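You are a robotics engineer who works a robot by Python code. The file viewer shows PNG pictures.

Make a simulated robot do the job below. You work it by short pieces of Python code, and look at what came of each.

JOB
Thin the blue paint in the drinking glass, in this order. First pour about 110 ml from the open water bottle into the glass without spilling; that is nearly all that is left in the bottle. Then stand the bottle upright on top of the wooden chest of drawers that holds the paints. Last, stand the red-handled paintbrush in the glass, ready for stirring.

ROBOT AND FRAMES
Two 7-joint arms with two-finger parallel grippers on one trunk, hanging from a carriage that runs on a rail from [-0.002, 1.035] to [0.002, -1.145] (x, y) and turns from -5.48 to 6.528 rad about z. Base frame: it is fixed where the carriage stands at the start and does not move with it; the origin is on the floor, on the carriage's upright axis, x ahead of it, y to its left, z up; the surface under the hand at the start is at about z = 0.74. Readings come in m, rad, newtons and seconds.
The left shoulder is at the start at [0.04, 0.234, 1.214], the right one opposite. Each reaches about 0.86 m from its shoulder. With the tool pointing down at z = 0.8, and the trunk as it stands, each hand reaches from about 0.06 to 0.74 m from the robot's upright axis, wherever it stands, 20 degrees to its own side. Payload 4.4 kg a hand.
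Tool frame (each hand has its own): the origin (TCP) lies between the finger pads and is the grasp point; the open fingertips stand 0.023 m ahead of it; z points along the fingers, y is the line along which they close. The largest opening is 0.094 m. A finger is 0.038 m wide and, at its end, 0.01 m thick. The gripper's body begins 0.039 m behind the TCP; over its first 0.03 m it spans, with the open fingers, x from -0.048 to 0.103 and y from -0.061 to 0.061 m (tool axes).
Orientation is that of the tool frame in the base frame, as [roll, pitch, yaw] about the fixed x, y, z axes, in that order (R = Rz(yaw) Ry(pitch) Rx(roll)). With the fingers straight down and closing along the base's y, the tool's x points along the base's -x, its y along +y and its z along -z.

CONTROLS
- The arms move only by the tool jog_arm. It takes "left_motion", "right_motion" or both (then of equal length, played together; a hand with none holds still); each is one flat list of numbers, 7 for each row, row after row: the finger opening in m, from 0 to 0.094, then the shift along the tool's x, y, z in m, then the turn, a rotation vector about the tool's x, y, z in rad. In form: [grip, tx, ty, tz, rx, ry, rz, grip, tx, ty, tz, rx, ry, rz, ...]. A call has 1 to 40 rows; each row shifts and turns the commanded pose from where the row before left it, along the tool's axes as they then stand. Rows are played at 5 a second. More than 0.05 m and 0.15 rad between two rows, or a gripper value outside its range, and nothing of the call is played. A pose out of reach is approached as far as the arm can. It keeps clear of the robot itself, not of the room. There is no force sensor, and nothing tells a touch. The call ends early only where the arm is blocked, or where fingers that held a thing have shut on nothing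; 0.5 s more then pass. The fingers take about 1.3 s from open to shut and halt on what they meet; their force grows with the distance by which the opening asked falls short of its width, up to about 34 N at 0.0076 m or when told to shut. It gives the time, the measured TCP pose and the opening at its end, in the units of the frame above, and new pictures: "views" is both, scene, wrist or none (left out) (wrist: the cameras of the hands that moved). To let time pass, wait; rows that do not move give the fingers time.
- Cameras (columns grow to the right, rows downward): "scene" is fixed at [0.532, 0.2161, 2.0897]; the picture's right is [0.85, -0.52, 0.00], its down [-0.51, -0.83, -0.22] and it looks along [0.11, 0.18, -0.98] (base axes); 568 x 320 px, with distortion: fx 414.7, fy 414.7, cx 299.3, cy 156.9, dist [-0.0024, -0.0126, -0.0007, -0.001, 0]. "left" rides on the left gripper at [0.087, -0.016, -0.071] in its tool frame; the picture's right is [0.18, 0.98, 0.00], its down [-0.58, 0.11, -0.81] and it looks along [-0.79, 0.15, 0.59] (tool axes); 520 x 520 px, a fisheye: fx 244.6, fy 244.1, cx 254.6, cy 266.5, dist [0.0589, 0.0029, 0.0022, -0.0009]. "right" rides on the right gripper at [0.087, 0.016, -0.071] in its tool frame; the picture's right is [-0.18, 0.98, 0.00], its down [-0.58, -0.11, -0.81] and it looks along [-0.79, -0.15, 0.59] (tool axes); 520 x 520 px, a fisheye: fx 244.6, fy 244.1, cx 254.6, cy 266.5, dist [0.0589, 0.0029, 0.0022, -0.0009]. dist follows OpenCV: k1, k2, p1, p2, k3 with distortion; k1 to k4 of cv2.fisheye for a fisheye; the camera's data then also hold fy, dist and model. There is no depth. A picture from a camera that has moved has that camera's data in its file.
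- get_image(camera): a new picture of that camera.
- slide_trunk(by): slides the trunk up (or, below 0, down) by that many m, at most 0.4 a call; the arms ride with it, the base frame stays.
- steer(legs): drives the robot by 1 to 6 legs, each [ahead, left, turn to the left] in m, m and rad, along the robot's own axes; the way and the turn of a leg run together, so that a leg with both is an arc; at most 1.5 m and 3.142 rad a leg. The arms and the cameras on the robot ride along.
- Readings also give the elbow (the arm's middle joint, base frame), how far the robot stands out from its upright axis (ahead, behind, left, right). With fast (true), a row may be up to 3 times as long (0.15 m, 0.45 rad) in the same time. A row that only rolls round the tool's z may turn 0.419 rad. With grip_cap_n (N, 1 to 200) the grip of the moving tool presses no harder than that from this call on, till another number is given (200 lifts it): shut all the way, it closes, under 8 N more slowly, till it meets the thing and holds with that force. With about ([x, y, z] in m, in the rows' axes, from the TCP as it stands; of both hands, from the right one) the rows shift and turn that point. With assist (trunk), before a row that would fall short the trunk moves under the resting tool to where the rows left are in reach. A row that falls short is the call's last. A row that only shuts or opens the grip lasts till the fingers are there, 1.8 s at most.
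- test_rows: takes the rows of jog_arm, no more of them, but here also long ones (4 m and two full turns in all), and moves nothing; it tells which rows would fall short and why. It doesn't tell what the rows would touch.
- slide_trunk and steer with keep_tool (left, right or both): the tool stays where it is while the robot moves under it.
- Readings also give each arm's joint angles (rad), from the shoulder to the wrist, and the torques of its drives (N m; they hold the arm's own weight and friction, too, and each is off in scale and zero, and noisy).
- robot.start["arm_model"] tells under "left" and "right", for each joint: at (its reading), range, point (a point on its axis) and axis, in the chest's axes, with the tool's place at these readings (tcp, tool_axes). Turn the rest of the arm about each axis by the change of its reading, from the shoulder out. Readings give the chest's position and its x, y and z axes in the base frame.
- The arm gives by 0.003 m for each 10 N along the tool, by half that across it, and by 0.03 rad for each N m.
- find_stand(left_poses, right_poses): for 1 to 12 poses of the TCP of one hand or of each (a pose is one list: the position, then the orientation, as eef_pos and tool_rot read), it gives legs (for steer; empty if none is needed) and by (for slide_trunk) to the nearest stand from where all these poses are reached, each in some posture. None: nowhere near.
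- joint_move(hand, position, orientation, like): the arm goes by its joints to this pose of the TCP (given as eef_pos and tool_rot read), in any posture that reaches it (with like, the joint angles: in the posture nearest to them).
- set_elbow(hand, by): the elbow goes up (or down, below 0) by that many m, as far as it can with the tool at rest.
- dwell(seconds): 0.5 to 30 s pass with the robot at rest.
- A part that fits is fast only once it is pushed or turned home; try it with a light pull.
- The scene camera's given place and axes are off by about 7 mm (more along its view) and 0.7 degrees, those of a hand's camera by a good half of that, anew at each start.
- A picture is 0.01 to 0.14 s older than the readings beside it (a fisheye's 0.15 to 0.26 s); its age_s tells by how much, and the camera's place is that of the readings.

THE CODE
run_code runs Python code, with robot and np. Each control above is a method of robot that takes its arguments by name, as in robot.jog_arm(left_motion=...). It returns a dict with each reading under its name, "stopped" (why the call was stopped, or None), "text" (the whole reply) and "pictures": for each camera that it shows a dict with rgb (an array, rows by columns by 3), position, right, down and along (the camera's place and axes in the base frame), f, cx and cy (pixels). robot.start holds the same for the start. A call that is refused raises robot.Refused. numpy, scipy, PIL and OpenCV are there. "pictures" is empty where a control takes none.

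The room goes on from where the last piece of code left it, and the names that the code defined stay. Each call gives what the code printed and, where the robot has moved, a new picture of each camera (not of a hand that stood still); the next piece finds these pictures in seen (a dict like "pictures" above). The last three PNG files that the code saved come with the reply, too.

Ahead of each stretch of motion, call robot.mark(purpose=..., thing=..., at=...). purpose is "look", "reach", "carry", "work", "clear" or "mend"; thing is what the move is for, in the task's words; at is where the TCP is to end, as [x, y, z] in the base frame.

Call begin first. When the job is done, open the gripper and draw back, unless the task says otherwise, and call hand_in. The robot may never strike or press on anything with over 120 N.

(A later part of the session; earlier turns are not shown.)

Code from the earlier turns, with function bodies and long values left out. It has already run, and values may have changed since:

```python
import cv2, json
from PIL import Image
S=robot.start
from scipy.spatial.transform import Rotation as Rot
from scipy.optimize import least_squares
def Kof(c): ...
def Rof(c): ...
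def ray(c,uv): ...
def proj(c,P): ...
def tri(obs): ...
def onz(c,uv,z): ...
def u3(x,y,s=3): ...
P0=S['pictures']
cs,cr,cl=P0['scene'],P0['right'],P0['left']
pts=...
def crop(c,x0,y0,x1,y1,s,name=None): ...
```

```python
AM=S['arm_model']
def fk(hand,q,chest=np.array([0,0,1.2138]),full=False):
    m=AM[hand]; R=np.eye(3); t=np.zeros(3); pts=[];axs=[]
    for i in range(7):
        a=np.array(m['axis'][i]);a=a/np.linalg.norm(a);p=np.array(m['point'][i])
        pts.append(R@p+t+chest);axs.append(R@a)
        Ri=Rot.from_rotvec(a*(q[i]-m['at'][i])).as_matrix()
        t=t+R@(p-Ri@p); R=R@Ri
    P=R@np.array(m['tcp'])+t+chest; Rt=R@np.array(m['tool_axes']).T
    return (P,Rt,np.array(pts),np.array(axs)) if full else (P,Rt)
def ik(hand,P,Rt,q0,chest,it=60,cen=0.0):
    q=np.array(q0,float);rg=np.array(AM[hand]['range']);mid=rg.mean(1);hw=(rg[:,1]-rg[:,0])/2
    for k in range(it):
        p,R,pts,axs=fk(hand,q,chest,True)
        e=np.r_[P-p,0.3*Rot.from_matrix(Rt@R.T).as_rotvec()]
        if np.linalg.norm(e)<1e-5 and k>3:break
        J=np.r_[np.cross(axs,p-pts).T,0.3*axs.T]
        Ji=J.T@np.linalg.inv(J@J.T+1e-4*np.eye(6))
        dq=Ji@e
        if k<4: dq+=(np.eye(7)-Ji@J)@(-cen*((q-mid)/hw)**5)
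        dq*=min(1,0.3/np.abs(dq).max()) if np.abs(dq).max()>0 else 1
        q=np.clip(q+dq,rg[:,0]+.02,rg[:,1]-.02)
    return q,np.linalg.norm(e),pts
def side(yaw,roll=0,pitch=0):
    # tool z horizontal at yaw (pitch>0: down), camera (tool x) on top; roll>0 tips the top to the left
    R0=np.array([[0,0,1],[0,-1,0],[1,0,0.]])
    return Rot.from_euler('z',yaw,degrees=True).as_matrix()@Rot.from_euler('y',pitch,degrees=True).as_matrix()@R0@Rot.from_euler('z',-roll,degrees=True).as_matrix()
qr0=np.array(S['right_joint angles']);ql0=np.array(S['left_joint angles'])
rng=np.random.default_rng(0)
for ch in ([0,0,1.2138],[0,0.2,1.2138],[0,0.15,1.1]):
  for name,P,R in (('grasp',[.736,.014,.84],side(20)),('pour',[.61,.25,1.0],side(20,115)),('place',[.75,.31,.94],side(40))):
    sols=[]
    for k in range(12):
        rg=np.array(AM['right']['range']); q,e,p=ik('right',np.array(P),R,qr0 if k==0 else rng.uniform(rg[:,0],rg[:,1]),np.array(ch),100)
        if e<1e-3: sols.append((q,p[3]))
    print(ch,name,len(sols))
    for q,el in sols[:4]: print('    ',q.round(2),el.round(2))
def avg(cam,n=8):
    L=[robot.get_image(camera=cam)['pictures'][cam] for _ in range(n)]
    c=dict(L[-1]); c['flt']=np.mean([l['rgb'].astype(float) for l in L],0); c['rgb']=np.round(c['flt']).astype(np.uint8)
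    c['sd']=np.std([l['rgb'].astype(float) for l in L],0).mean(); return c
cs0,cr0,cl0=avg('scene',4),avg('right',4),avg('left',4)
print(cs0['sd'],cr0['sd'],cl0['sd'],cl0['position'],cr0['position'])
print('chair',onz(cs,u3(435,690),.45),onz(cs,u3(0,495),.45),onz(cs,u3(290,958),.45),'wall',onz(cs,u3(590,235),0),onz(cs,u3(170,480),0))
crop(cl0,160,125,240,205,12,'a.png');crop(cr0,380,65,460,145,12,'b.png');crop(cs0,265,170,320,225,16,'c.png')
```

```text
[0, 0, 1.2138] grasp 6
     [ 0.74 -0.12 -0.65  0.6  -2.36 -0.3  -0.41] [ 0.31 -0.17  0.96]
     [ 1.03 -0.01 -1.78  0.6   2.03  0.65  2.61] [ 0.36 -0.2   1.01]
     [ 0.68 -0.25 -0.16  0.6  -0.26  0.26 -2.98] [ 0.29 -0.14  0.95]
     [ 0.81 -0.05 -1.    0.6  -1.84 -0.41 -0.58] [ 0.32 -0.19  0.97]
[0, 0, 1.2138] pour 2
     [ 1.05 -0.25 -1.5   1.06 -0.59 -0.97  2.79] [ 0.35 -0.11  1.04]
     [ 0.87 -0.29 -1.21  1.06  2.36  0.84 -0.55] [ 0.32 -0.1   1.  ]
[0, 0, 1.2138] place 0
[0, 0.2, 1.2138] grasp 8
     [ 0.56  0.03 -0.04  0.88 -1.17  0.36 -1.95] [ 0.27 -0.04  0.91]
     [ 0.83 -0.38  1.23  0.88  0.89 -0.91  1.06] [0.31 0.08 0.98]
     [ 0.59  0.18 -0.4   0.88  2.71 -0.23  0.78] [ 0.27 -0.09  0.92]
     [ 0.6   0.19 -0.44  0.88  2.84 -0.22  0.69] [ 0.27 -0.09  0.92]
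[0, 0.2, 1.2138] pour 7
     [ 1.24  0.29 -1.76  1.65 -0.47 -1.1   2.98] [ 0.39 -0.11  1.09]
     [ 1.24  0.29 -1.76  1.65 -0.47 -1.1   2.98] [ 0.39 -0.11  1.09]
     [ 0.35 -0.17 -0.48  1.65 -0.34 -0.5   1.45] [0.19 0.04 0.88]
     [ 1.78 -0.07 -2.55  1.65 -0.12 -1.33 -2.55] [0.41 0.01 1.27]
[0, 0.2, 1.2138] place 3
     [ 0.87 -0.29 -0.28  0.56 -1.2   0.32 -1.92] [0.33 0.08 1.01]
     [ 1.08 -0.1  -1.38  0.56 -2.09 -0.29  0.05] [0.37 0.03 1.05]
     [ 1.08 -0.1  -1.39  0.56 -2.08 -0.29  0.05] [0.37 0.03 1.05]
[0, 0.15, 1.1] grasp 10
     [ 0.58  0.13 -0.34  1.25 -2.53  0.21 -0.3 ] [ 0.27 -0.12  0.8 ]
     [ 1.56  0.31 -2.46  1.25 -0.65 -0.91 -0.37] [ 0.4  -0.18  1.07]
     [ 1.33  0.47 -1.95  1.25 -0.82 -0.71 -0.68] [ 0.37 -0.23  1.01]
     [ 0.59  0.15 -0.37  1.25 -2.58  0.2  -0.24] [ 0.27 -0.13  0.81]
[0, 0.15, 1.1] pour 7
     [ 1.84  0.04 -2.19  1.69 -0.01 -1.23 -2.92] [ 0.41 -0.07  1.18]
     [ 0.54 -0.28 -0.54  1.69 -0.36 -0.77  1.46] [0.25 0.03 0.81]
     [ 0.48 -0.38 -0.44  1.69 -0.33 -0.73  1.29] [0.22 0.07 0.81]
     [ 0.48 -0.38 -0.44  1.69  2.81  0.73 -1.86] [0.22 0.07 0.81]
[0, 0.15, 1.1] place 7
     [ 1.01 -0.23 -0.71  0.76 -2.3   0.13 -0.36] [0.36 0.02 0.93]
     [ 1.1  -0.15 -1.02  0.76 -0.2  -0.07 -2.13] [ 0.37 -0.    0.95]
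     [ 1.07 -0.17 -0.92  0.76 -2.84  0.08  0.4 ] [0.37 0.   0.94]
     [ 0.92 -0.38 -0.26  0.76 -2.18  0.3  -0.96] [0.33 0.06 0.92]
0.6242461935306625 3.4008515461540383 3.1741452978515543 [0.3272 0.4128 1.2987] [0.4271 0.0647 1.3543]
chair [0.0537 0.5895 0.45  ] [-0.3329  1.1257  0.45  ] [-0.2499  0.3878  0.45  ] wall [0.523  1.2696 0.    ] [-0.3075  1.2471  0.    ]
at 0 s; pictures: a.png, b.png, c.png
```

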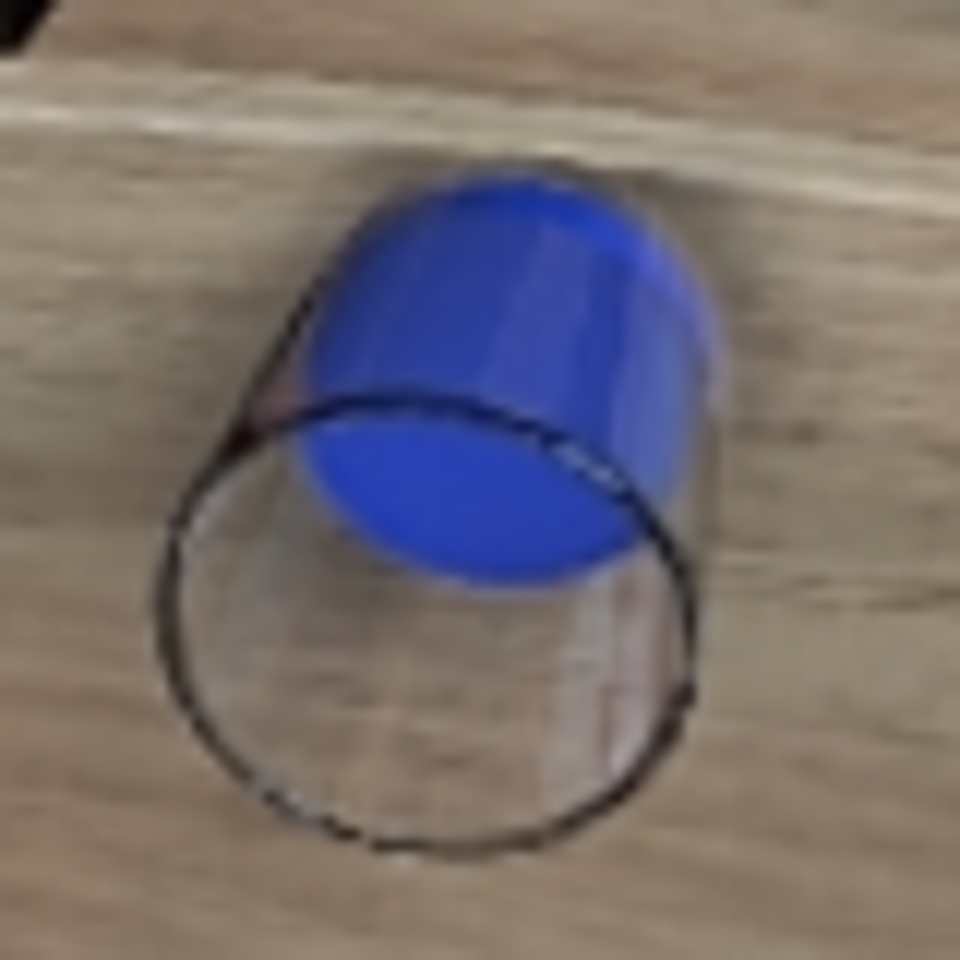

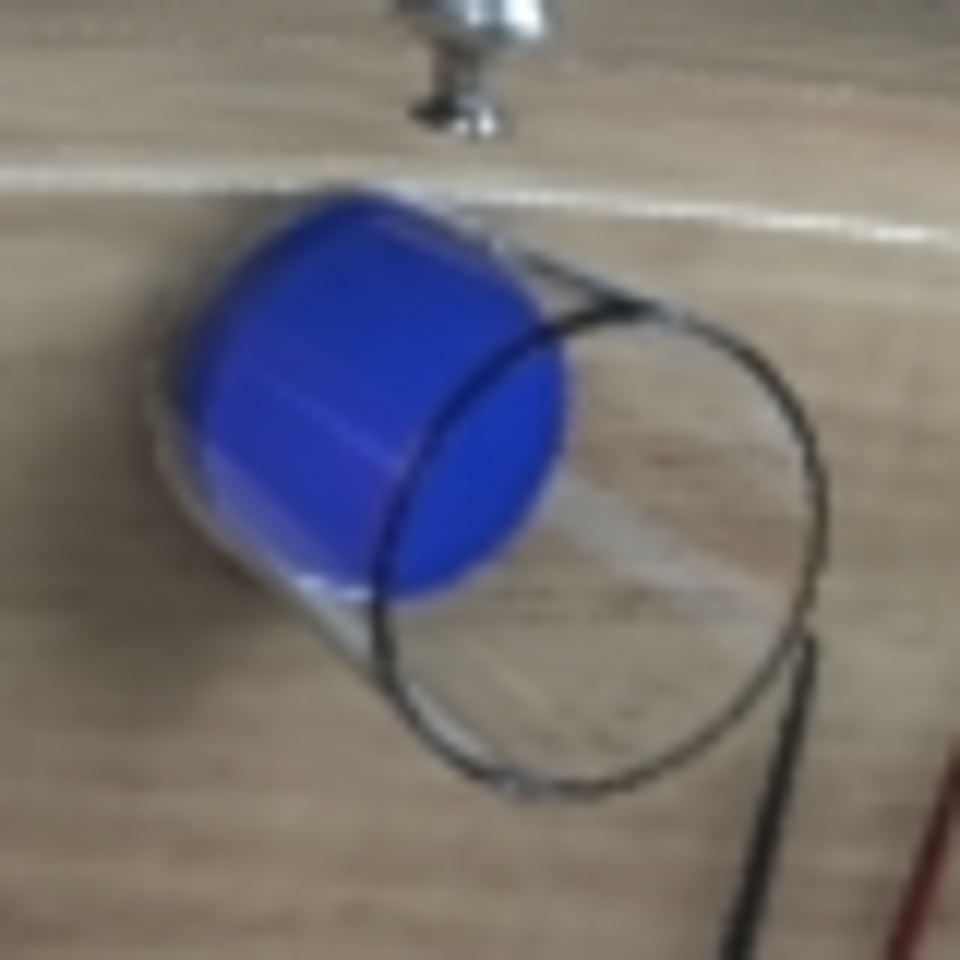

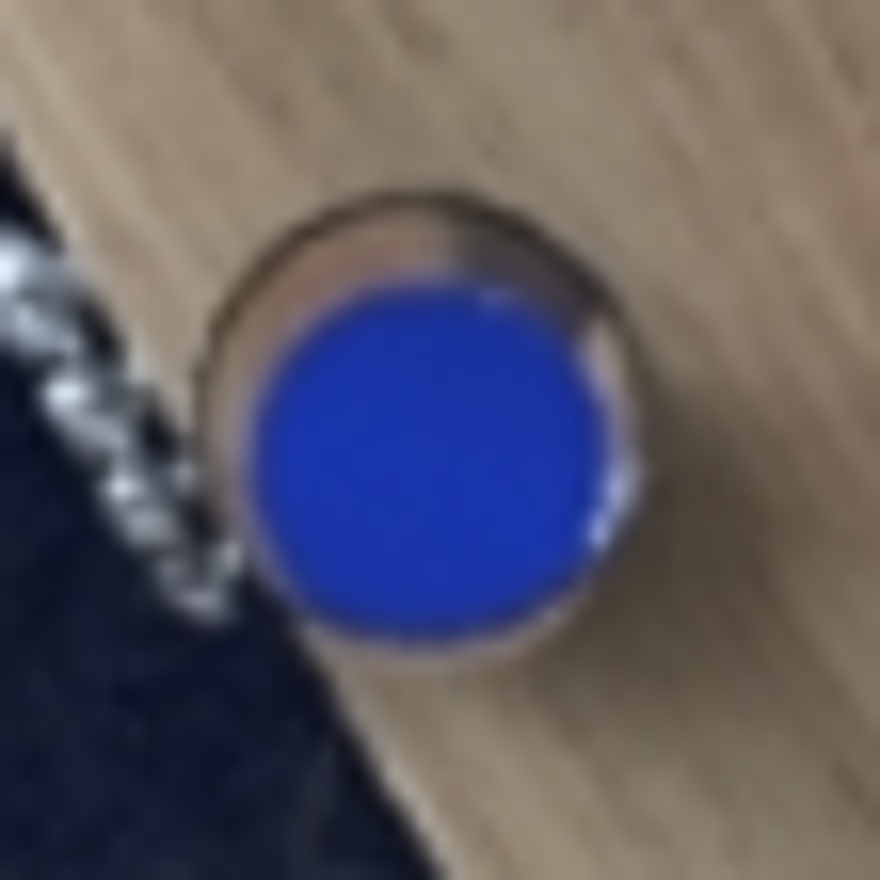

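```python
from scipy.optimize import minimize
def best(hand,P,R,ch,q0):
    rg=np.array(AM[hand]['range']);mid=rg.mean(1);hw=(rg[:,1]-rg[:,0])/2
    def res(q):
        p,Rt=fk(hand,q,ch)
        return np.r_[100*(p-P),30*Rot.from_matrix(R@Rt.T).as_rotvec(),0.3*((q-mid)/hw)**2]
    r=least_squares(res,np.clip(q0,rg[:,0]+.01,rg[:,1]-.01),bounds=(rg[:,0],rg[:,1]))
    return r.x,np.linalg.norm(r.fun[:6])/100,fk(hand,r.x,ch,True)[2][3]
G=np.array([.584,.354,.94])
def pourpose(yaw,roll,L=.10):
    R=side(yaw,roll); return G+[0,0,.03]-R[:,0]*L,R
down=np.diag([-1.,1,-1])
for ch in ([0,0.22,1.2138],[0,0.22,1.11],[0,0.3,1.11]):
    ch=np.array(ch);print(ch)
    for yaw in (20,35):
        q=np.array([1.5,.3,-2.3,1.2,-.7,-.9,-.4])
        for name,P,R in (('pre',np.array([.736,.014,.87])-side(yaw)[:,2]*.14,side(yaw)),('grasp',[.736,.014,.84],side(yaw)),('p60',*pourpose(yaw,60)),('p90',*pourpose(yaw,90)),('p120',*pourpose(yaw,120)),('place',[.76,.31,.94],side(40))):
            q,e,el=best('right',np.array(P),R,ch,q); print('  ',yaw,name,q.round(2),round(e,4),el.round(2))
    q,e,el=best('left',np.array([.69,.515,.86]),down,ch,ql0);print('  L brush',q.round(2),round(e,4),el.round(2))
    for yaw in (-45,-70,-90,-110):
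        q2,e,el=best('left',np.array([.584,.33,.99]),side(yaw,0,25),ch,q);print('  L ins',yaw,q2.round(2),round(e,4),el.round(2))
    c=dict(cl0);c['position']=cl0['position']+ch-[0,0,1.2138];print('  glass in left',proj(c,[[.584,.354,.84],[.584,.354,.94]])*3)
```

```text
[0.     0.22   1.2138]
   20 pre [ 0.45  0.75 -0.9   1.56 -1.4  -0.35 -0.88] 0.0 [ 0.18 -0.25  0.96]
   20 grasp [ 0.9   0.44 -1.41  0.88 -1.69 -0.49 -0.25] 0.0 [ 0.32 -0.15  1.  ]
   20 p60 [ 0.96  0.25 -1.57  1.46 -0.73 -0.94 -2.37] 0.0 [ 0.34 -0.08  1.  ]
   20 p90 [ 1.26  0.28 -1.85  1.58 -0.52 -1.09 -2.74] 0.0 [ 0.39 -0.09  1.09]
   20 p120 [ 1.61  0.15 -2.2   1.67 -0.27 -1.24 -3.  ] 0.0 [ 0.41 -0.04  1.21]
   20 place [ 1.16 -0.08 -1.66  0.54 -1.84 -0.38  0.09] 0.0001 [0.38 0.04 1.06]
   35 pre [ 0.9   0.88 -1.54  1.37 -1.98 -0.56  0.05] 0.0 [ 0.25 -0.28  1.05]
   35 grasp [ 1.04  0.42 -1.75  0.7  -2.04 -0.67  0.36] 0.0 [ 0.34 -0.14  1.03]
   35 p60 [ 1.    0.27 -1.57  1.36 -0.9  -0.6  -2.16] 0.0 [ 0.35 -0.08  1.02]
   35 p90 [ 1.27  0.3  -1.84  1.47 -0.72 -0.73 -2.57] 0.0 [ 0.39 -0.1   1.1 ]
   35 p120 [ 1.55  0.23 -2.11  1.57 -0.54 -0.89 -2.94] 0.0 [ 0.41 -0.07  1.19]
   35 place [ 0.92 -0.19 -0.58  0.54 -0.7   0.27 -2.11] 0.0001 [0.35 0.07 1.01]
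  L brush [-1.15  2.57  0.45  1.5   2.13 -0.65  0.49] 0.1369 [0.35 0.65 1.32]
  L ins -45 [-1.15  2.57  0.57  1.94  2.44  0.45  2.6 ] 0.0346 [0.35 0.64 1.32]
  L ins -70 [-1.15  2.49  0.75  1.88  2.86 -0.07  1.94] 0.0892 [0.33 0.66 1.32]
  L ins -90 [-1.15  2.47  0.8   1.8   2.86 -0.44  1.72] 0.1169 [0.33 0.67 1.32]
  L ins -110 [-1.15  2.51  0.8   1.69  2.86 -0.79  1.49] 0.1387 [0.34 0.66 1.32]
  glass in left [[312.1044 447.4951]
 [245.6683 525.4522]]
[0.   0.22 1.11]
   20 pre [ 0.64  0.91 -1.01  1.81 -0.78 -0.43 -1.33] 0.0 [ 0.2  -0.29  0.92]
   20 grasp [ 0.79  0.53 -0.96  1.23 -1.11 -0.2  -1.11] 0.0 [ 0.29 -0.18  0.89]
   20 p60 [ 1.24  0.3  -1.69  1.67 -0.43 -1.09 -2.42] 0.0 [ 0.39 -0.09  0.99]
   20 p90 [ 1.56  0.29 -1.96  1.75 -0.26 -1.16 -2.72] 0.0 [ 0.41 -0.09  1.09]
   20 p120 [ 1.87  0.16 -2.2   1.79 -0.06 -1.2  -3.  ] 0.0 [ 0.4  -0.05  1.2 ]
   20 place [ 1.17  0.06 -1.28  0.9  -0.96 -0.11 -1.09] 0.0 [ 0.39 -0.01  0.97]
   35 pre [ 0.96  1.01 -1.39  1.62 -1.84 -0.33 -0.07] 0.0 [ 0.23 -0.32  0.99]
   35 grasp [ 1.16  0.62 -1.64  1.11 -1.91 -0.43  0.14] 0.0 [ 0.34 -0.21  0.98]
   35 p60 [ 0.49 -0.1  -0.48  1.58 -2.84  0.49 -1.18] 0.0001 [0.24 0.04 0.8 ]
   35 p90 [ 0.58 -0.06 -0.5   1.63 -2.86  0.59 -1.58] 0.0001 [0.27 0.02 0.81]
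   35 p120 [ 0.58 -0.22 -0.36  1.69 -2.86  0.76 -2.27] 0.0003 [0.26 0.08 0.82]
   35 place [ 0.98 -0.05 -0.78  0.9  -2.08  0.15 -0.46] 0.0001 [0.36 0.03 0.92]
  L brush [-1.15  2.57  0.61  1.37  2.13 -0.89  0.46] 0.081 [0.35 0.64 1.22]
  L ins -45 [-1.04  2.54  0.67  1.96  2.73  0.33  2.39] 0.0001 [0.33 0.65 1.25]
  L ins -70 [-1.15  2.41  0.92  1.83  2.86 -0.23  1.95] 0.0344 [0.32 0.69 1.21]
  L ins -90 [-1.15  2.42  0.96  1.72  2.86 -0.6   1.79] 0.0679 [0.32 0.68 1.22]
  L ins -110 [-1.15  2.48  0.97  1.6   2.86 -0.95  1.59] 0.0957 [0.33 0.66 1.22]
  glass in left [[242.8675 528.9265]
 [161.6175 637.4612]]
[0.   0.3  1.11]
   20 pre [ 0.47  0.98 -0.76  1.74 -1.01 -0.22 -1.1 ] 0.0 [ 0.16 -0.23  0.92]
   20 grasp [ 0.93  0.7  -1.22  1.18 -1.6  -0.28 -0.38] 0.0 [ 0.29 -0.15  0.93]
   20 p60 [ 0.27 -0.4  -0.06  1.8  -2.86  0.62 -1.65] 0.0011 [0.16 0.21 0.79]
   20 p90 [ 0.35 -0.4  -0.03  1.86 -2.86  0.75 -2.15] 0.0094 [0.19 0.21 0.8 ]
   20 p120 [ 0.42 -0.4  -0.04  1.9  -2.86  0.84 -2.63] 0.0274 [0.21 0.21 0.81]
   20 place [ 0.97  0.15 -0.87  1.06 -1.93  0.16 -0.44] 0.0001 [0.36 0.03 0.92]
   35 pre [ 1.11  1.11 -1.61  1.5  -2.12 -0.49  0.32] 0.0 [ 0.21 -0.25  1.02]
   35 grasp [ 1.22  0.7  -1.77  1.03 -2.08 -0.56  0.42] 0.0 [ 0.33 -0.15  1.  ]
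   35 p60 [ 0.47  0.07 -0.43  1.68 -2.64  0.51 -1.23] 0.0001 [0.23 0.05 0.79]
   35 p90 [ 0.59  0.17 -0.51  1.73 -2.71  0.58 -1.53] 0.0 [0.27 0.02 0.82]
   35 p120 [ 0.73  0.25 -0.64  1.8  -2.83  0.66 -1.76] 0.0 [ 0.3  -0.01  0.85]
   35 place [ 0.97  0.15 -0.87  1.06 -1.93  0.16 -0.44] 0.0001 [0.36 0.03 0.92]
  L brush [-1.15  2.57  0.72  1.49  2.01 -0.89  0.65] 0.109 [0.35 0.72 1.22]
  L ins -45 [-1.15  2.57  0.84  1.96  2.86  0.36  2.22] 0.0385 [0.35 0.72 1.22]
  L ins -70 [-1.15  2.57  0.93  1.83  2.86 -0.09  2.05] 0.0376 [0.35 0.72 1.23]
  L ins -90 [-1.15  2.57  0.98  1.74  2.86 -0.46  1.88] 0.0741 [0.35 0.72 1.23]
  L ins -110 [-1.15  2.57  1.01  1.66  2.86 -0.8   1.68] 0.108 [0.35 0.72 1.23]
  glass in left [[143.165  526.8996]
 [ 56.5217 631.084 ]]
at 0 s; pictures: none, as the robot has not moved
```

```python
print(AM['left']['range'])
for ch in ([0,0.24,1.12],):
    ch=np.array(ch);print(ch)
    rg=np.array(AM['left']['range']);seen_=[]
    for k in range(25):
        q,e,el=best('left',np.array([.69,.515,.86]),down,ch,rng.uniform(rg[:,0],rg[:,1]))
        if e<1e-3 and not any(np.abs(q-s).max()<.1 for s in seen_):
            seen_.append(q);print('  L brush',q.round(2),round(e,4),el.round(2))
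            q1,e,el=best('left',np.array([.67,.515,1.0]),down,ch,q);print('      above',q1.round(2),round(e,4),el.round(2))
            for yaw in (-20,-45,-70,-90):
                q2,e,el=best('left',np.array([.584,.33,.99]),side(yaw,0,25),ch,q);print('      L ins',yaw,q2.round(2),round(e,4),el.round(2))
    for yaw in (35,45):
        q=np.array([1.5,.3,-2.3,1.2,-.7,-.9,-.4])
        for name,P,R in (('p120',*pourpose(yaw,120)),('p90',*pourpose(yaw,90)),('p60',*pourpose(yaw,60))):
            q,e,el=best('right',np.array(P),R,ch,q); print('  ',yaw,name,q.round(2),round(e,4),el.round(2))
def rpy(R): return Rot.from_matrix(R).as_euler('xyz').tolist()
import warnings; warnings.filterwarnings('ignore')
print(robot.find_stand(left_poses=[[.69,.515,.86]+rpy(down),[.584,.33,.99]+rpy(side(-70,0,25))],right_poses=[[.736,.014,.84]+rpy(side(18)),list(pourpose(40,118)[0])+rpy(side(40,118)),[.76,.31,.94]+rpy(side(40))])['text'])
```

```text
[[-1.15192, 2.96706], [-0.40143, 2.56563], [-2.56563, 2.56563], [0.03491, 2.51327], [-2.86234, 2.86234], [-2.00713, 2.00713], [-3.00197, 3.00197]]
[0.   0.24 1.12]
  L brush [ 1.46  0.48 -1.67  0.89 -1.56  1.4  -2.72] 0.0 [0.38 0.62 1.08]
      above [ 1.7   0.56 -1.7   1.08 -1.45  1.57 -2.63] 0.0 [0.37 0.65 1.16]
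      L ins -20 [ 1.08  0.64 -1.15  2.04 -2.8   1.15  1.01] 0.0 [0.33 0.67 0.98]
      L ins -45 [ 0.96  0.68 -0.94  1.95 -2.28  0.83  0.35] 0.0 [0.3  0.69 0.96]
      L ins -70 [ 1.16  0.74 -1.16  1.75 -1.4   0.67 -0.49] 0.0 [0.32 0.71 1.01]
      L ins -90 [ 1.19  0.67 -1.16  1.54 -0.98  0.97 -1.01] 0.0 [0.33 0.68 1.02]
  L brush [ 1.34  0.47 -1.37  0.89  1.35 -1.52  0.41] 0.0 [0.38 0.62 1.05]
      above [ 1.61  0.57 -1.52  1.08  1.57 -1.65  0.52] 0.0 [0.37 0.65 1.14]
      L ins -20 [ 0.48 -0.17 -0.15  2.04  0.09 -1.42  3.  ] 0.0 [0.24 0.41 0.81]
      L ins -45 [ 0.58  0.15 -0.25  1.95  0.72 -1.35  2.93] 0.0 [0.27 0.52 0.83]
      L ins -70 [ 0.92  0.62 -0.79  1.75  1.54 -0.93  2.68] 0.0 [0.31 0.67 0.94]
      L ins -90 [ 1.04  0.59 -0.9   1.54  1.96 -1.11  2.22] 0.0 [0.33 0.66 0.97]
  L brush [ 1.52 -0.34  1.82  0.89  1.44  1.33  2.6 ] 0.0 [0.4  0.38 1.09]
      above [ 1.83 -0.4   1.97  1.08  1.22  1.43  2.53] 0.0 [0.39 0.35 1.2 ]
      L ins -20 [ 2.09 -0.28  2.57  2.4   2.4   1.84  3.  ] 0.2819 [0.37 0.39 1.28]
      L ins -45 [ 2.02 -0.37  2.57  2.24  2.27  1.85  3.  ] 0.2306 [0.37 0.35 1.25]
      L ins -70 [ 2.01 -0.4   2.57  2.08  2.03  1.84  3.  ] 0.193 [0.37 0.34 1.25]
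      L ins -90 [ 2.02 -0.4   2.57  1.92  1.78  1.84  3.  ] 0.1729 [0.37 0.34 1.25]
   35 p120 [ 1.81  0.27 -2.18  1.72 -0.38 -0.87 -2.89] 0.0 [ 0.4  -0.07  1.19]
   35 p90 [ 1.53  0.37 -1.95  1.65 -0.5  -0.78 -2.57] 0.0 [ 0.4  -0.1   1.09]
   35 p60 [ 1.26  0.37 -1.71  1.59 -0.59 -0.7  -2.24] 0.0 [ 0.38 -0.1   1.01]
   45 p120 [ 1.75  0.31 -2.12  1.62 -0.63 -0.65 -2.75] 0.0 [ 0.4  -0.08  1.17]
   45 p90 [ 1.49  0.37 -1.89  1.54 -0.74 -0.53 -2.4 ] 0.0 [ 0.4  -0.1   1.08]
   45 p60 [ 1.25  0.37 -1.68  1.49 -0.8  -0.45 -2.05] 0.0 [ 0.38 -0.1   1.  ]
legs: [[-0.0004, 0.2269, 0.0]]
by: -0.2
at 0 s; pictures: scene
```

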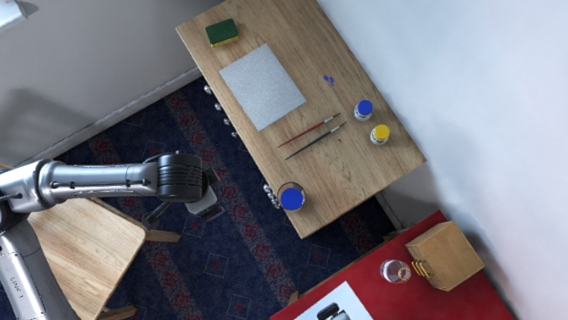

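```python
LP=[[.69,.515,.86]+rpy(down),[.584,.33,.99]+rpy(side(-70,0,25))]
RP=[[.736,.014,.84]+rpy(side(18)),list(pourpose(40,118)[0])+rpy(side(40,118)),[.76,.31,.94]+rpy(side(40)),[.73,.31,.94]+rpy(side(45))]
for p in LP: print('L',robot.find_stand(left_poses=[p])['text'].replace('\n',' '))
for p in RP: print('R',robot.find_stand(right_poses=[p])['text'].replace('\n',' '))
for dz in (-.1,-.13,-.16,-.2):
    c=dict(cl0);c['position']=cl0['position']+[0,.23,dz];print(dz,(proj(c,[[.584,.354,.84],[.584,.354,.94],[.584,.354,.98]])*3).ravel())
    ch=np.array([0,.23,1.2138+dz])
    print(best('right',*pourpose(42,120),ch,np.array([1.5,.3,-2.3,1.2,-.7,-.9,-2.4])))
    print(best('right',np.array([.736,.014,.84]),side(18),ch,np.array([1.5,.3,-2.3,1.2,-.7,-.9,-.4])))
    print(best('right',np.array([.74,.31,.94]),side(42),ch,np.array([1.5,.3,-2.3,1.2,-.7,-.9,-.4])))
```

```text
L legs: [[-0.0004, 0.2269, 0.0], [0.0, 0.0, -0.524]] by: -0.1
L legs: [] by: 0.0
R legs: [[0.0, 0.0, 0.262]] by: -0.2
R legs: [[-0.0002, 0.0769, 0.0], [0.0, 0.0, 0.262]] by: 0.0
R legs: [[-0.0003, 0.1519, 0.0], [0.0, 0.0, 0.524]] by: -0.1
R legs: [[-0.0002, 0.0769, 0.0], [0.0, 0.0, 0.524]] by: -0.2
-0.1 [232.484  525.0596 150.8193 631.7642 114.3633 684.8743]
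(array([ 1.7909,  0.2717, -2.1521,  1.6397, -0.5168, -0.7186, -2.8021]), np.float64(3.330443731623648e-05), array([ 0.4027, -0.0796,  1.1773]))
(array([ 0.7905,  0.5398, -0.9655,  1.2329, -1.094 , -0.2291, -1.12  ]), np.float64(2.8952551605194138e-06), array([ 0.2903, -0.1747,  0.8911]))
(array([ 1.1623,  0.1393, -1.3296,  1.0389, -0.8472, -0.1416, -1.1576]), np.float64(1.0533431664554028e-05), array([ 0.3872, -0.0262,  0.9716]))
-0.13 [209.4901 553.5769 123.6556 670.9691  85.874  729.2318]
(array([ 1.868 ,  0.268 , -2.1699,  1.6591, -0.4657, -0.703 , -2.7853]), np.float64(3.284745331415512e-05), array([ 0.3971, -0.0786,  1.1747]))
(array([ 0.8738,  0.5986, -1.0732,  1.3042, -0.8752, -0.2886, -1.2374]), np.float64(4.433142691794343e-06), array([ 0.2987, -0.1927,  0.8867]))
(array([ 1.2463,  0.1658, -1.4113,  1.089 , -0.6509, -0.1838, -1.2459]), np.float64(1.1199561005784353e-05), array([ 0.3965, -0.0357,  0.9691]))
-0.16 [185.1934 584.9593  95.4639 713.9971  56.6683 777.7142]
(array([ 1.9424,  0.2638, -2.1846,  1.671 , -0.4183, -0.6804, -2.7668]), np.float64(3.266477236218011e-05), array([ 0.3897, -0.0773,  1.1707]))
(array([ 0.9538,  0.6436, -1.1538,  1.3653, -0.7138, -0.3338, -1.3187]), np.float64(6.196436427769938e-06), array([ 0.3057, -0.2062,  0.8808]))
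(array([ 1.3218,  0.1839, -1.4665,  1.1282, -0.4953, -0.2118, -1.316 ]), np.float64(1.1766305882163954e-05), array([ 0.4032, -0.0422,  0.9648]))
-0.2 [150.8193 631.7642  56.6683 777.7142  17.1988 849.005 ]
(array([ 2.038 ,  0.2566, -2.2018,  1.6755, -0.3609, -0.6404, -2.7387]), np.float64(3.290355040642091e-05), array([ 0.3775, -0.0749,  1.1634]))
(array([ 1.0565,  0.6889, -1.2347,  1.4325, -0.5373, -0.379 , -1.4073]), np.float64(7.334991266088681e-06), array([ 0.3132, -0.2196,  0.8713]))
(array([ 1.4167,  0.1996, -1.5205,  1.1653, -0.3207, -0.2358, -1.3919]), np.float64(1.2434777649601914e-05), array([ 0.4091, -0.0479,  0.958 ]))
at 0 s; pictures: scene
```

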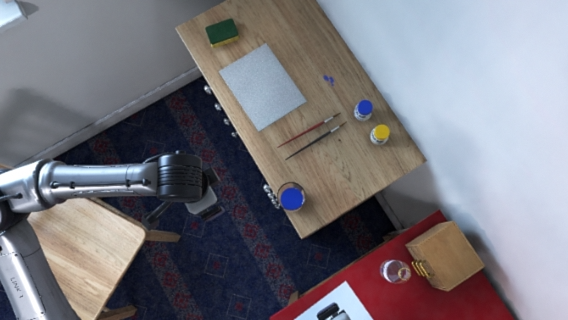

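```python
robot.mark(purpose='reach',thing='open water bottle',at=[.736,.014,.84])
r=robot.steer(legs=[[0,0.22,0]]);print(r['text'])
cl1,cr1=avg('left',4),avg('right',4);st1=r
r=robot.slide_trunk(by=-0.13);print(r['text'])
cl2,cr2=avg('left',4),avg('right',4);st2=r
crop(cl2,0,0,520,330,3,'a.png');crop(cr2,0,0,520,330,3,'b.png')
```

```text
clock: 2.0
left_eef_pos: [0.4156, 0.6514, 1.2285]
left_tool_rot: [-3.141, 0.0, -3.138]
left_width: 0.0941
left_joint angles: [-0.293, 2.026, 0.487, 1.906, 2.033, -1.571, 0.513]
left_joint torques: [11.45, 12.31, 6.81, -4.25, 0.12, 0.17, -0.36]
left_elbow: [0.1175, 0.7872, 1.3737]
right_eef_pos: [0.5153, 0.2711, 1.2833]
right_tool_rot: [3.141, 0.0, 3.141]
right_width: 0.0939
right_joint angles: [1.808, 0.063, -1.227, 1.281, -1.431, 1.976, -1.854]
right_joint torques: [25.21, 1.48, 9.09, -0.03, 0.05, 0.09, 0.07]
right_elbow: [0.4037, -0.0058, 1.3137]
trunk travel left (down, up): [-0.351, 0.419]
robot x, y, heading: [0.0021, 0.2251, 0.001]
stands out: [0.563, 0.094, 0.646, 0.305]
chest position: [-0.0009, 0.2224, 1.2142]
chest axes: [[1.0, 0.0002, 0.0], [-0.0002, 1.0, 0.0002], [0.0, -0.0002, 1.0]]
clock: 4.2
left_eef_pos: [0.4167, 0.6525, 1.0987]
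left_tool_rot: [-3.141, 0.0, -3.138]
left_width: 0.0941
left_joint angles: [-0.298, 2.025, 0.49, 1.906, 2.03, -1.571, 0.515]
left_joint torques: [11.07, 11.63, 6.54, -3.82, 0.02, 0.27, -0.32]
left_elbow: [0.1167, 0.7852, 1.2455]
right_eef_pos: [0.5153, 0.2723, 1.1545]
right_tool_rot: [3.141, 0.0, 3.141]
right_width: 0.0939
right_joint angles: [1.806, 0.065, -1.227, 1.285, -1.433, 1.976, -1.852]
right_joint torques: [25.85, 2.65, 9.92, 0.9, 0.06, -0.01, 0.01]
right_elbow: [0.403, -0.0083, 1.1843]
trunk travel left (down, up): [-0.221, 0.549]
robot x, y, heading: [0.0021, 0.2256, 0.001]
stands out: [0.563, 0.094, 0.646, 0.305]
chest position: [-0.0001, 0.2224, 1.0849]
chest axes: [[1.0, 0.0001, 0.0003], [-0.0001, 1.0, 0.0001], [-0.0003, -0.0001, 1.0]]
at 4 s; pictures: scene, right, left, a.png, b.png
```

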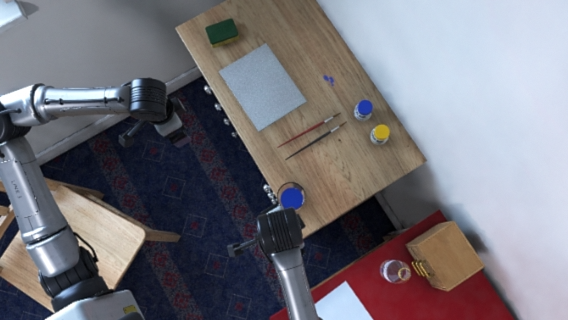

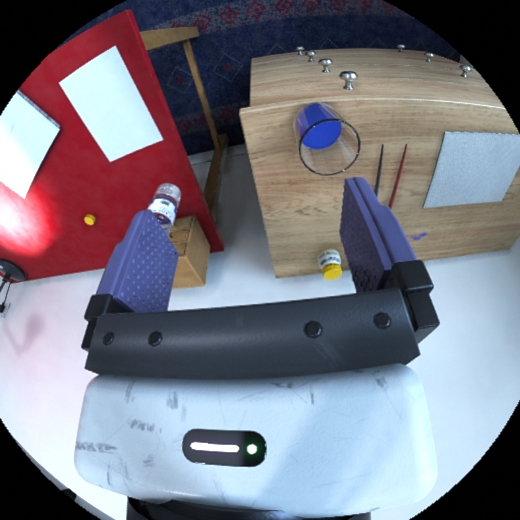

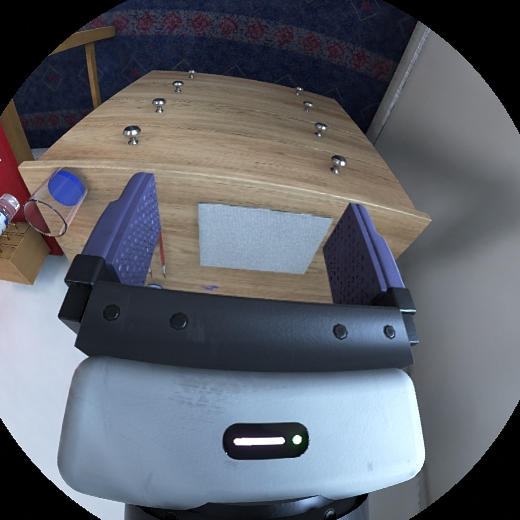

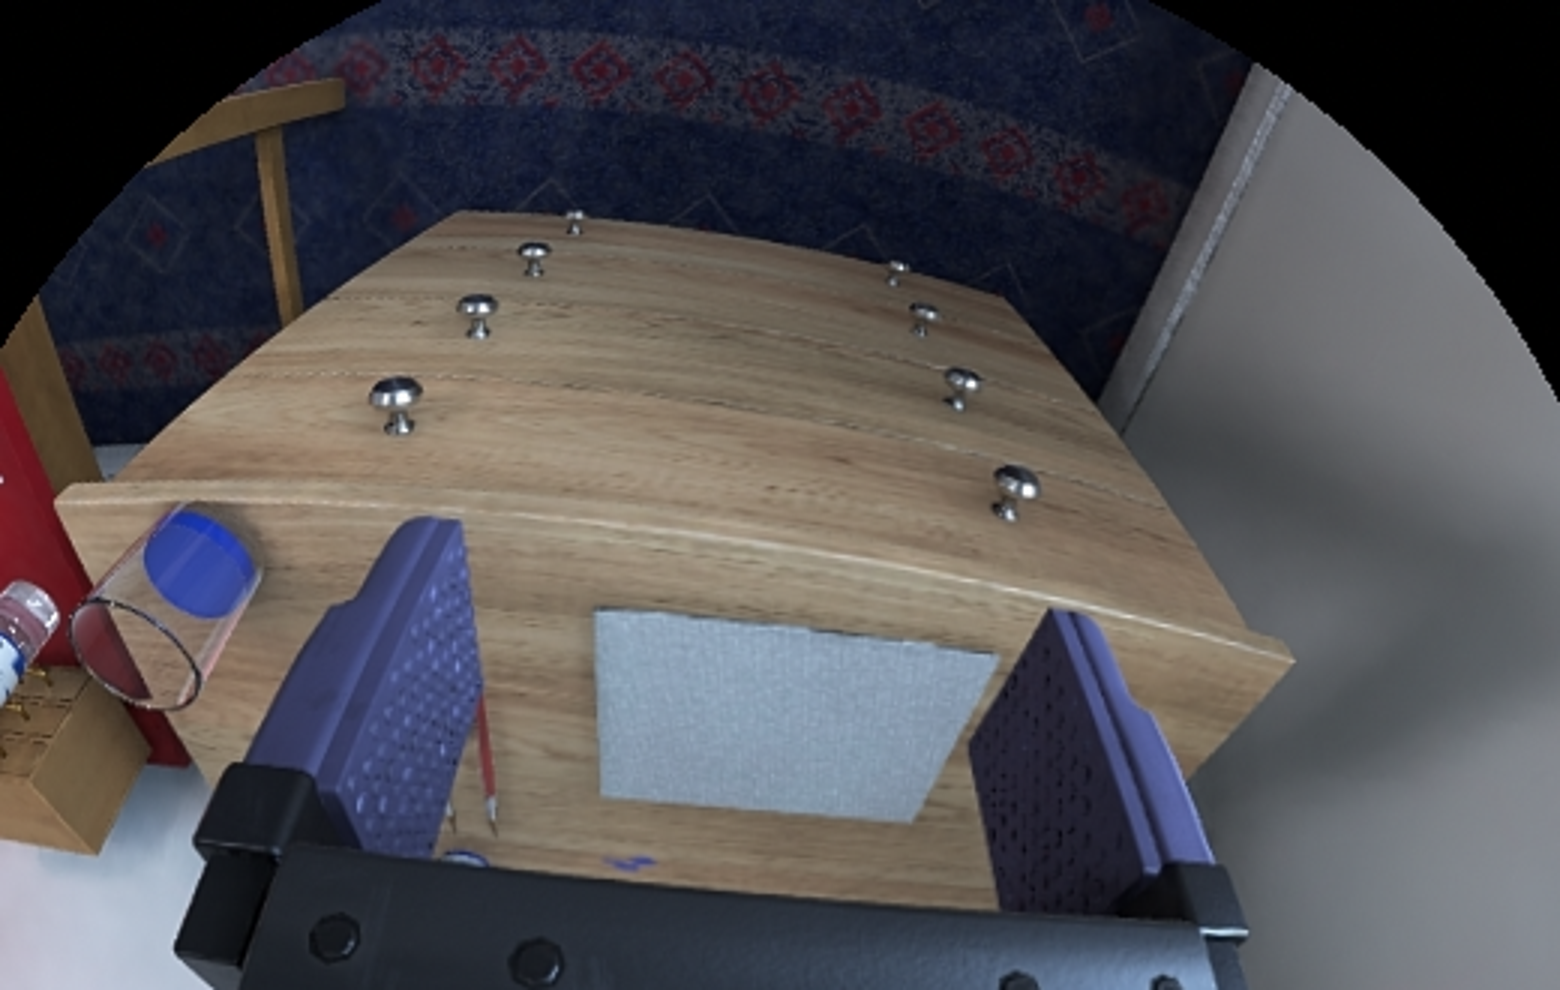

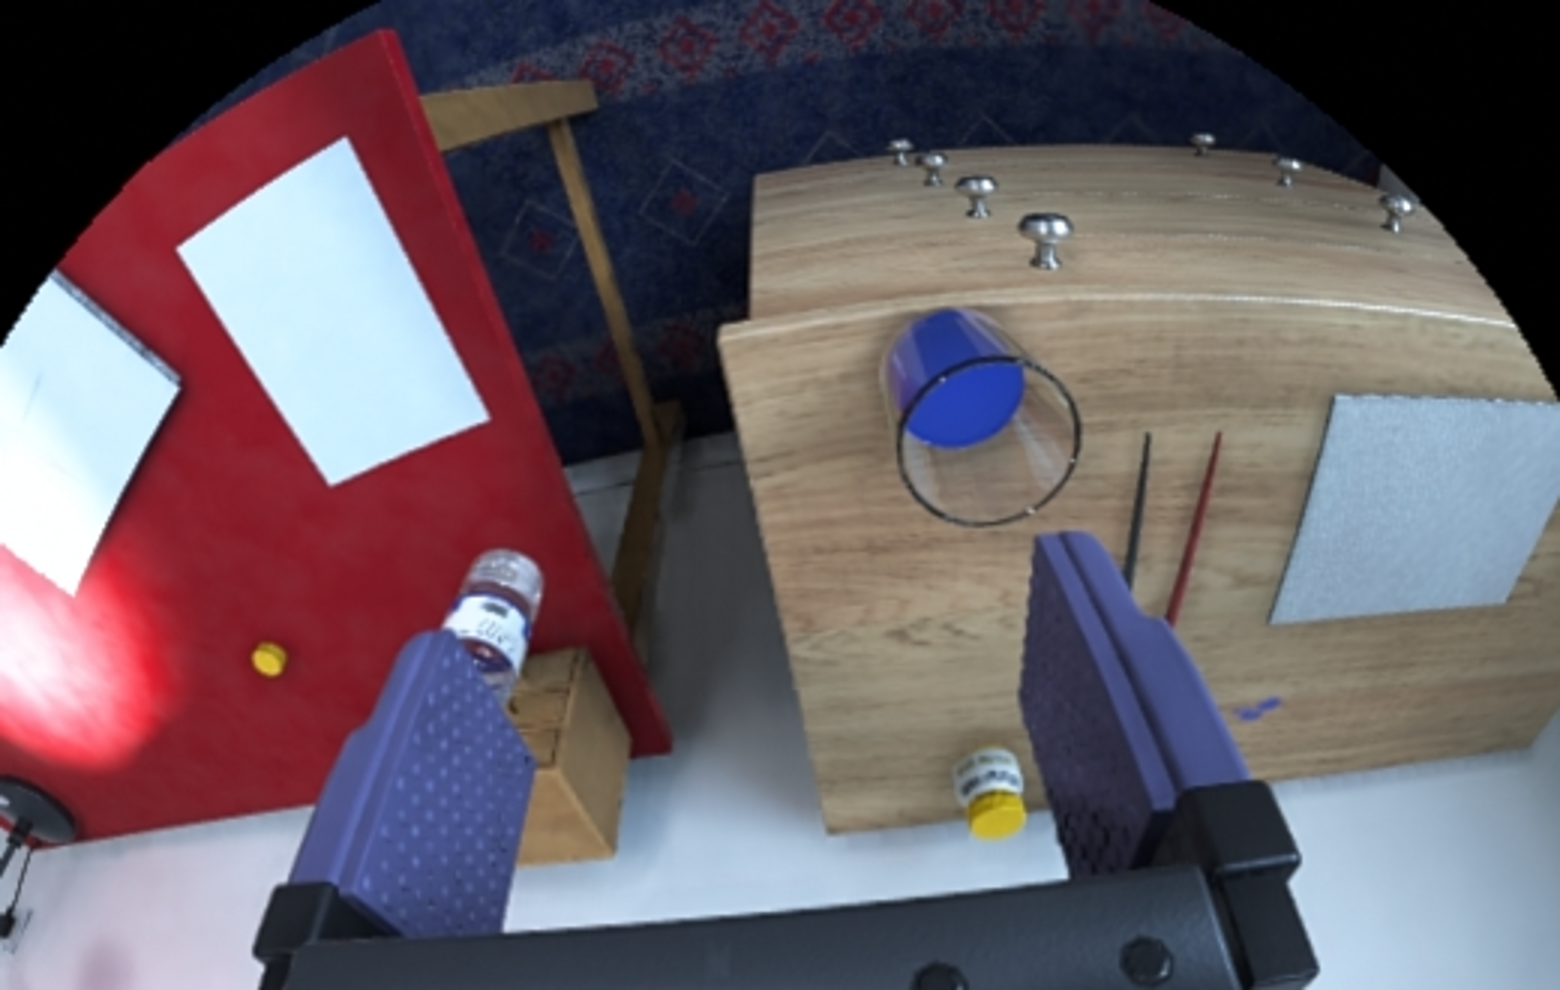

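```python
ch=np.array(st2['chest position']);qr=np.array(st2['right_joint angles'])
Ppre=np.array([.736,.014,.90])-side(18)[:,2]*.16
qpre,e,el=best('right',Ppre,side(18),ch,np.array([1.2,.8,-1.5,1.7,-.7,-.9,-.9]));print(Ppre,qpre,e,el)
for j3 in (-1.4,-1.6):
    q=qpre.copy()
    for _ in range(30):
        q[2]=j3; q,e,p=ik('right',Ppre,side(18),q,ch)
    print(q,e,p[3])
    if j3==-1.4: qlike=q.copy()
for t in np.linspace(0,1,11):
    p,R,pts,_=fk('right',qr+(qlike-qr)*t,ch,True);print(round(t,1),p.round(3),'cam',(p+R@[.1,.016,-.07]).round(3),'wrist',pts[5].round(3),'el',pts[3].round(3))
crop(cl1,0,0,520,330,3,'a.png');crop(cr1,0,0,520,330,3,'b.png')
```

```text
[ 0.5838 -0.0354  0.9   ] [ 0.7377  1.015  -1.0705  1.9822 -0.5526 -0.5596 -1.4698] 1.4267759467849375e-05 [ 0.1996 -0.3156  0.9314]
[ 0.9927  1.0604 -1.4     1.9823 -0.6561 -0.6483 -1.245 ] 1.521914528157525e-16 [ 0.2186 -0.3237  0.9746]
[ 1.151   1.0659 -1.6     1.9823 -0.6951 -0.7029 -1.1361] 1.6537499636792628e-16 [ 0.23   -0.3246  0.999 ]
0.0 [0.515 0.27  1.153] cam [0.415 0.286 1.223] wrist [0.515 0.27  1.315] el [ 0.403 -0.007  1.183]
0.1 [0.53  0.272 1.117] cam [0.436 0.277 1.196] wrist [0.538 0.23  1.273] el [ 0.408 -0.044  1.152]
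0.2 [0.542 0.271 1.089] cam [0.454 0.266 1.175] wrist [0.555 0.191 1.229] el [ 0.408 -0.081  1.121]
0.3 [0.552 0.264 1.066] cam [0.471 0.249 1.158] wrist [0.564 0.151 1.182] el [ 0.401 -0.117  1.091]
0.4 [0.564 0.25  1.049] cam [0.489 0.227 1.144] wrist [0.565 0.113 1.135] el [ 0.388 -0.152  1.062]
0.5 [0.576 0.227 1.032] cam [0.508 0.195 1.129] wrist [0.559 0.075 1.088] el [ 0.369 -0.186  1.036]
0.6 [0.589 0.193 1.014] cam [0.525 0.155 1.112] wrist [0.545 0.039 1.042] el [ 0.346 -0.218  1.014]
0.7 [0.599 0.149 0.992] cam [0.539 0.107 1.091] wrist [0.525 0.005 1.   ] el [ 0.318 -0.248  0.996]
0.8 [0.605 0.095 0.965] cam [0.545 0.051 1.064] wrist [ 0.498 -0.027  0.962] el [ 0.287 -0.276  0.983]
0.9 [0.601 0.032 0.934] cam [ 0.54  -0.01   1.033] wrist [ 0.466 -0.058  0.928] el [ 0.253 -0.301  0.976]
1.0 [ 0.584 -0.035  0.9  ] cam [ 0.522 -0.072  1.   ] wrist [ 0.43  -0.085  0.9  ] el [ 0.219 -0.324  0.975]
at 4 s; pictures: a.png, b.png
```

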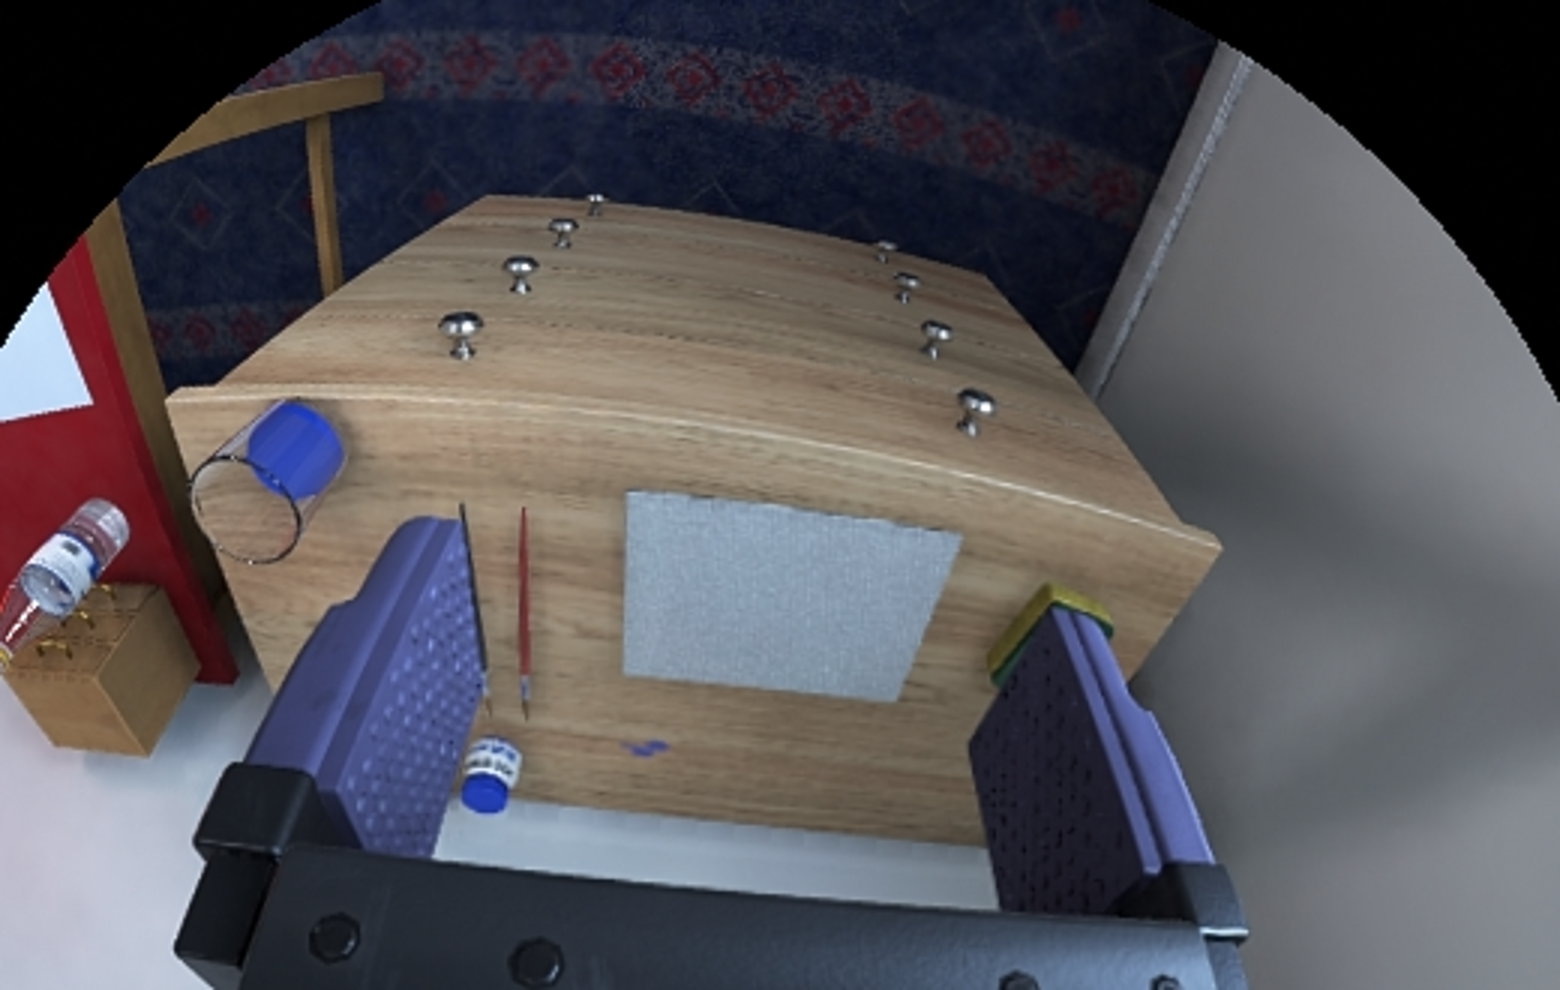

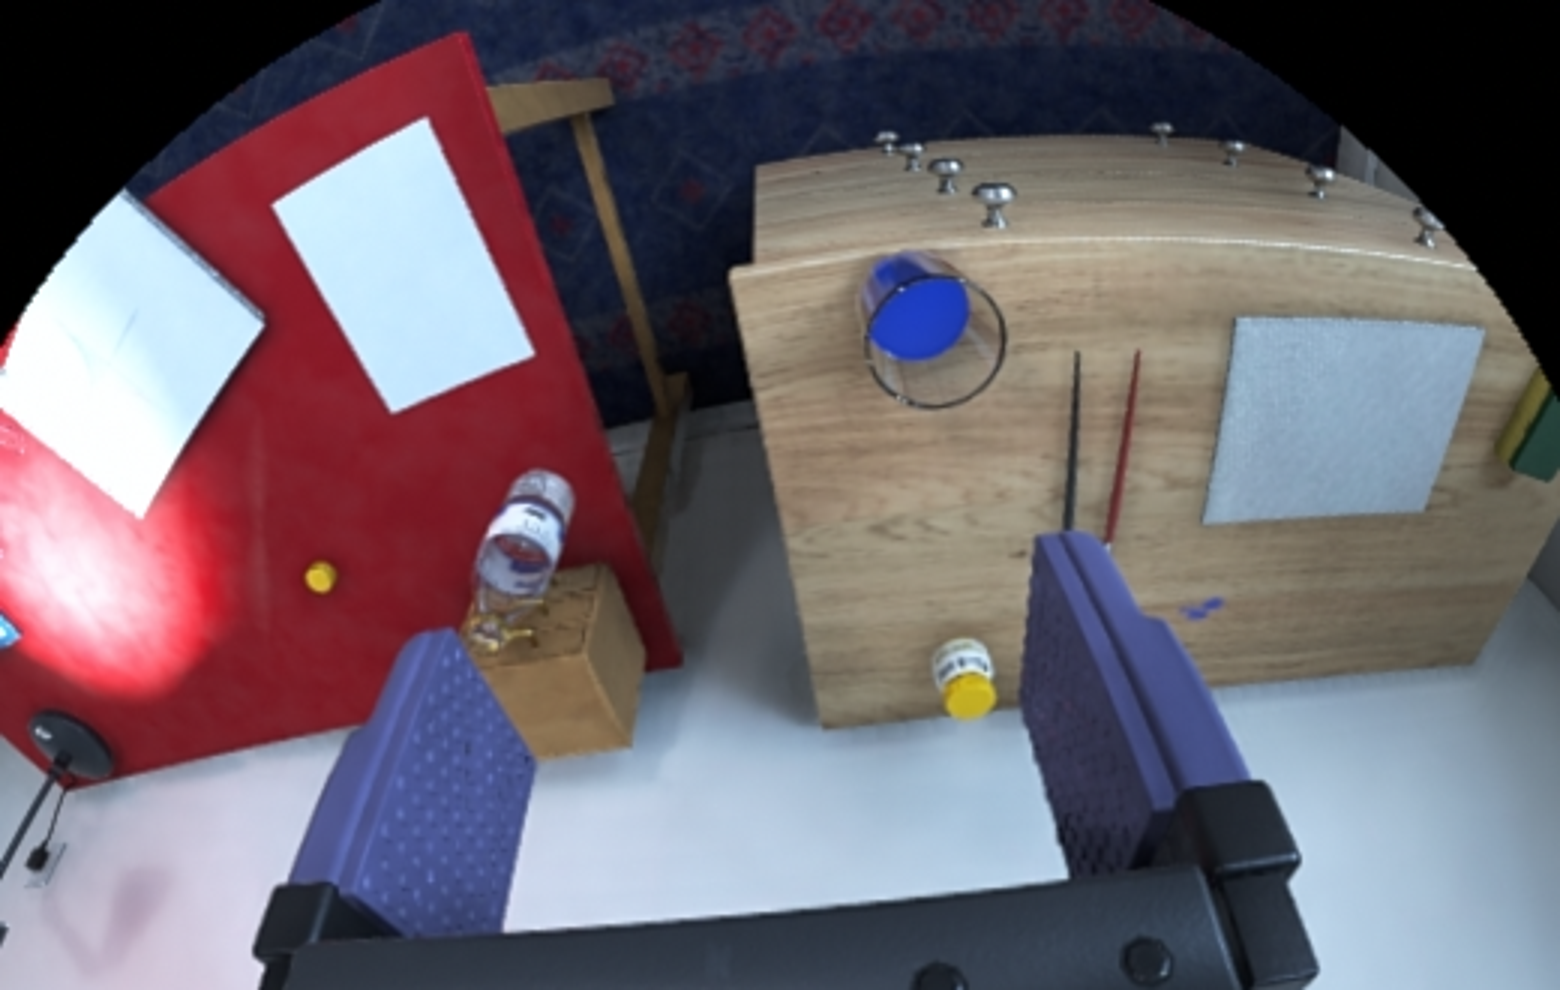

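```python
robot.mark(purpose='reach',thing='open water bottle',at=Ppre.tolist())
r=robot.joint_move(hand='right',position=Ppre.tolist(),orientation=rpy(side(18)),like=qlike.tolist());print(r['text']);st3=r
cr3=avg('right',6);cl3=avg('left',4)
crop(cr3,0,0,520,330,3,'a.png')
```

```text
clock: 8.2
left_eef_pos: [0.4155, 0.6518, 1.0977]
left_tool_rot: [-3.141, 0.0, -3.138]
left_width: 0.0941
left_joint angles: [-0.297, 2.025, 0.49, 1.906, 2.03, -1.571, 0.513]
left_joint torques: [11.26, 12.62, 6.78, -4.12, 0.07, 0.17, -0.32]
left_elbow: [0.1176, 0.7875, 1.2444]
right_eef_pos: [0.5833, -0.0357, 0.9011]
right_tool_rot: [0.033, -1.567, -2.86]
right_width: 0.0939
right_joint angles: [0.944, 1.058, -1.34, 1.983, -0.649, -0.632, -1.274]
right_joint torques: [17.99, 7.04, 10.32, 2.94, -0.57, -0.15, 0.02]
right_elbow: [0.2148, -0.3229, 0.9668]
trunk travel left (down, up): [-0.221, 0.549]
robot x, y, heading: [0.0021, 0.2256, 0.001]
stands out: [0.623, 0.094, 0.646, 0.621]
chest position: [-0.0006, 0.2228, 1.0853]
chest axes: [[1.0, 0.0001, 0.0], [-0.0001, 1.0, -0.0001], [0.0, 0.0001, 1.0]]
at 8 s; pictures: scene, right, a.png
```

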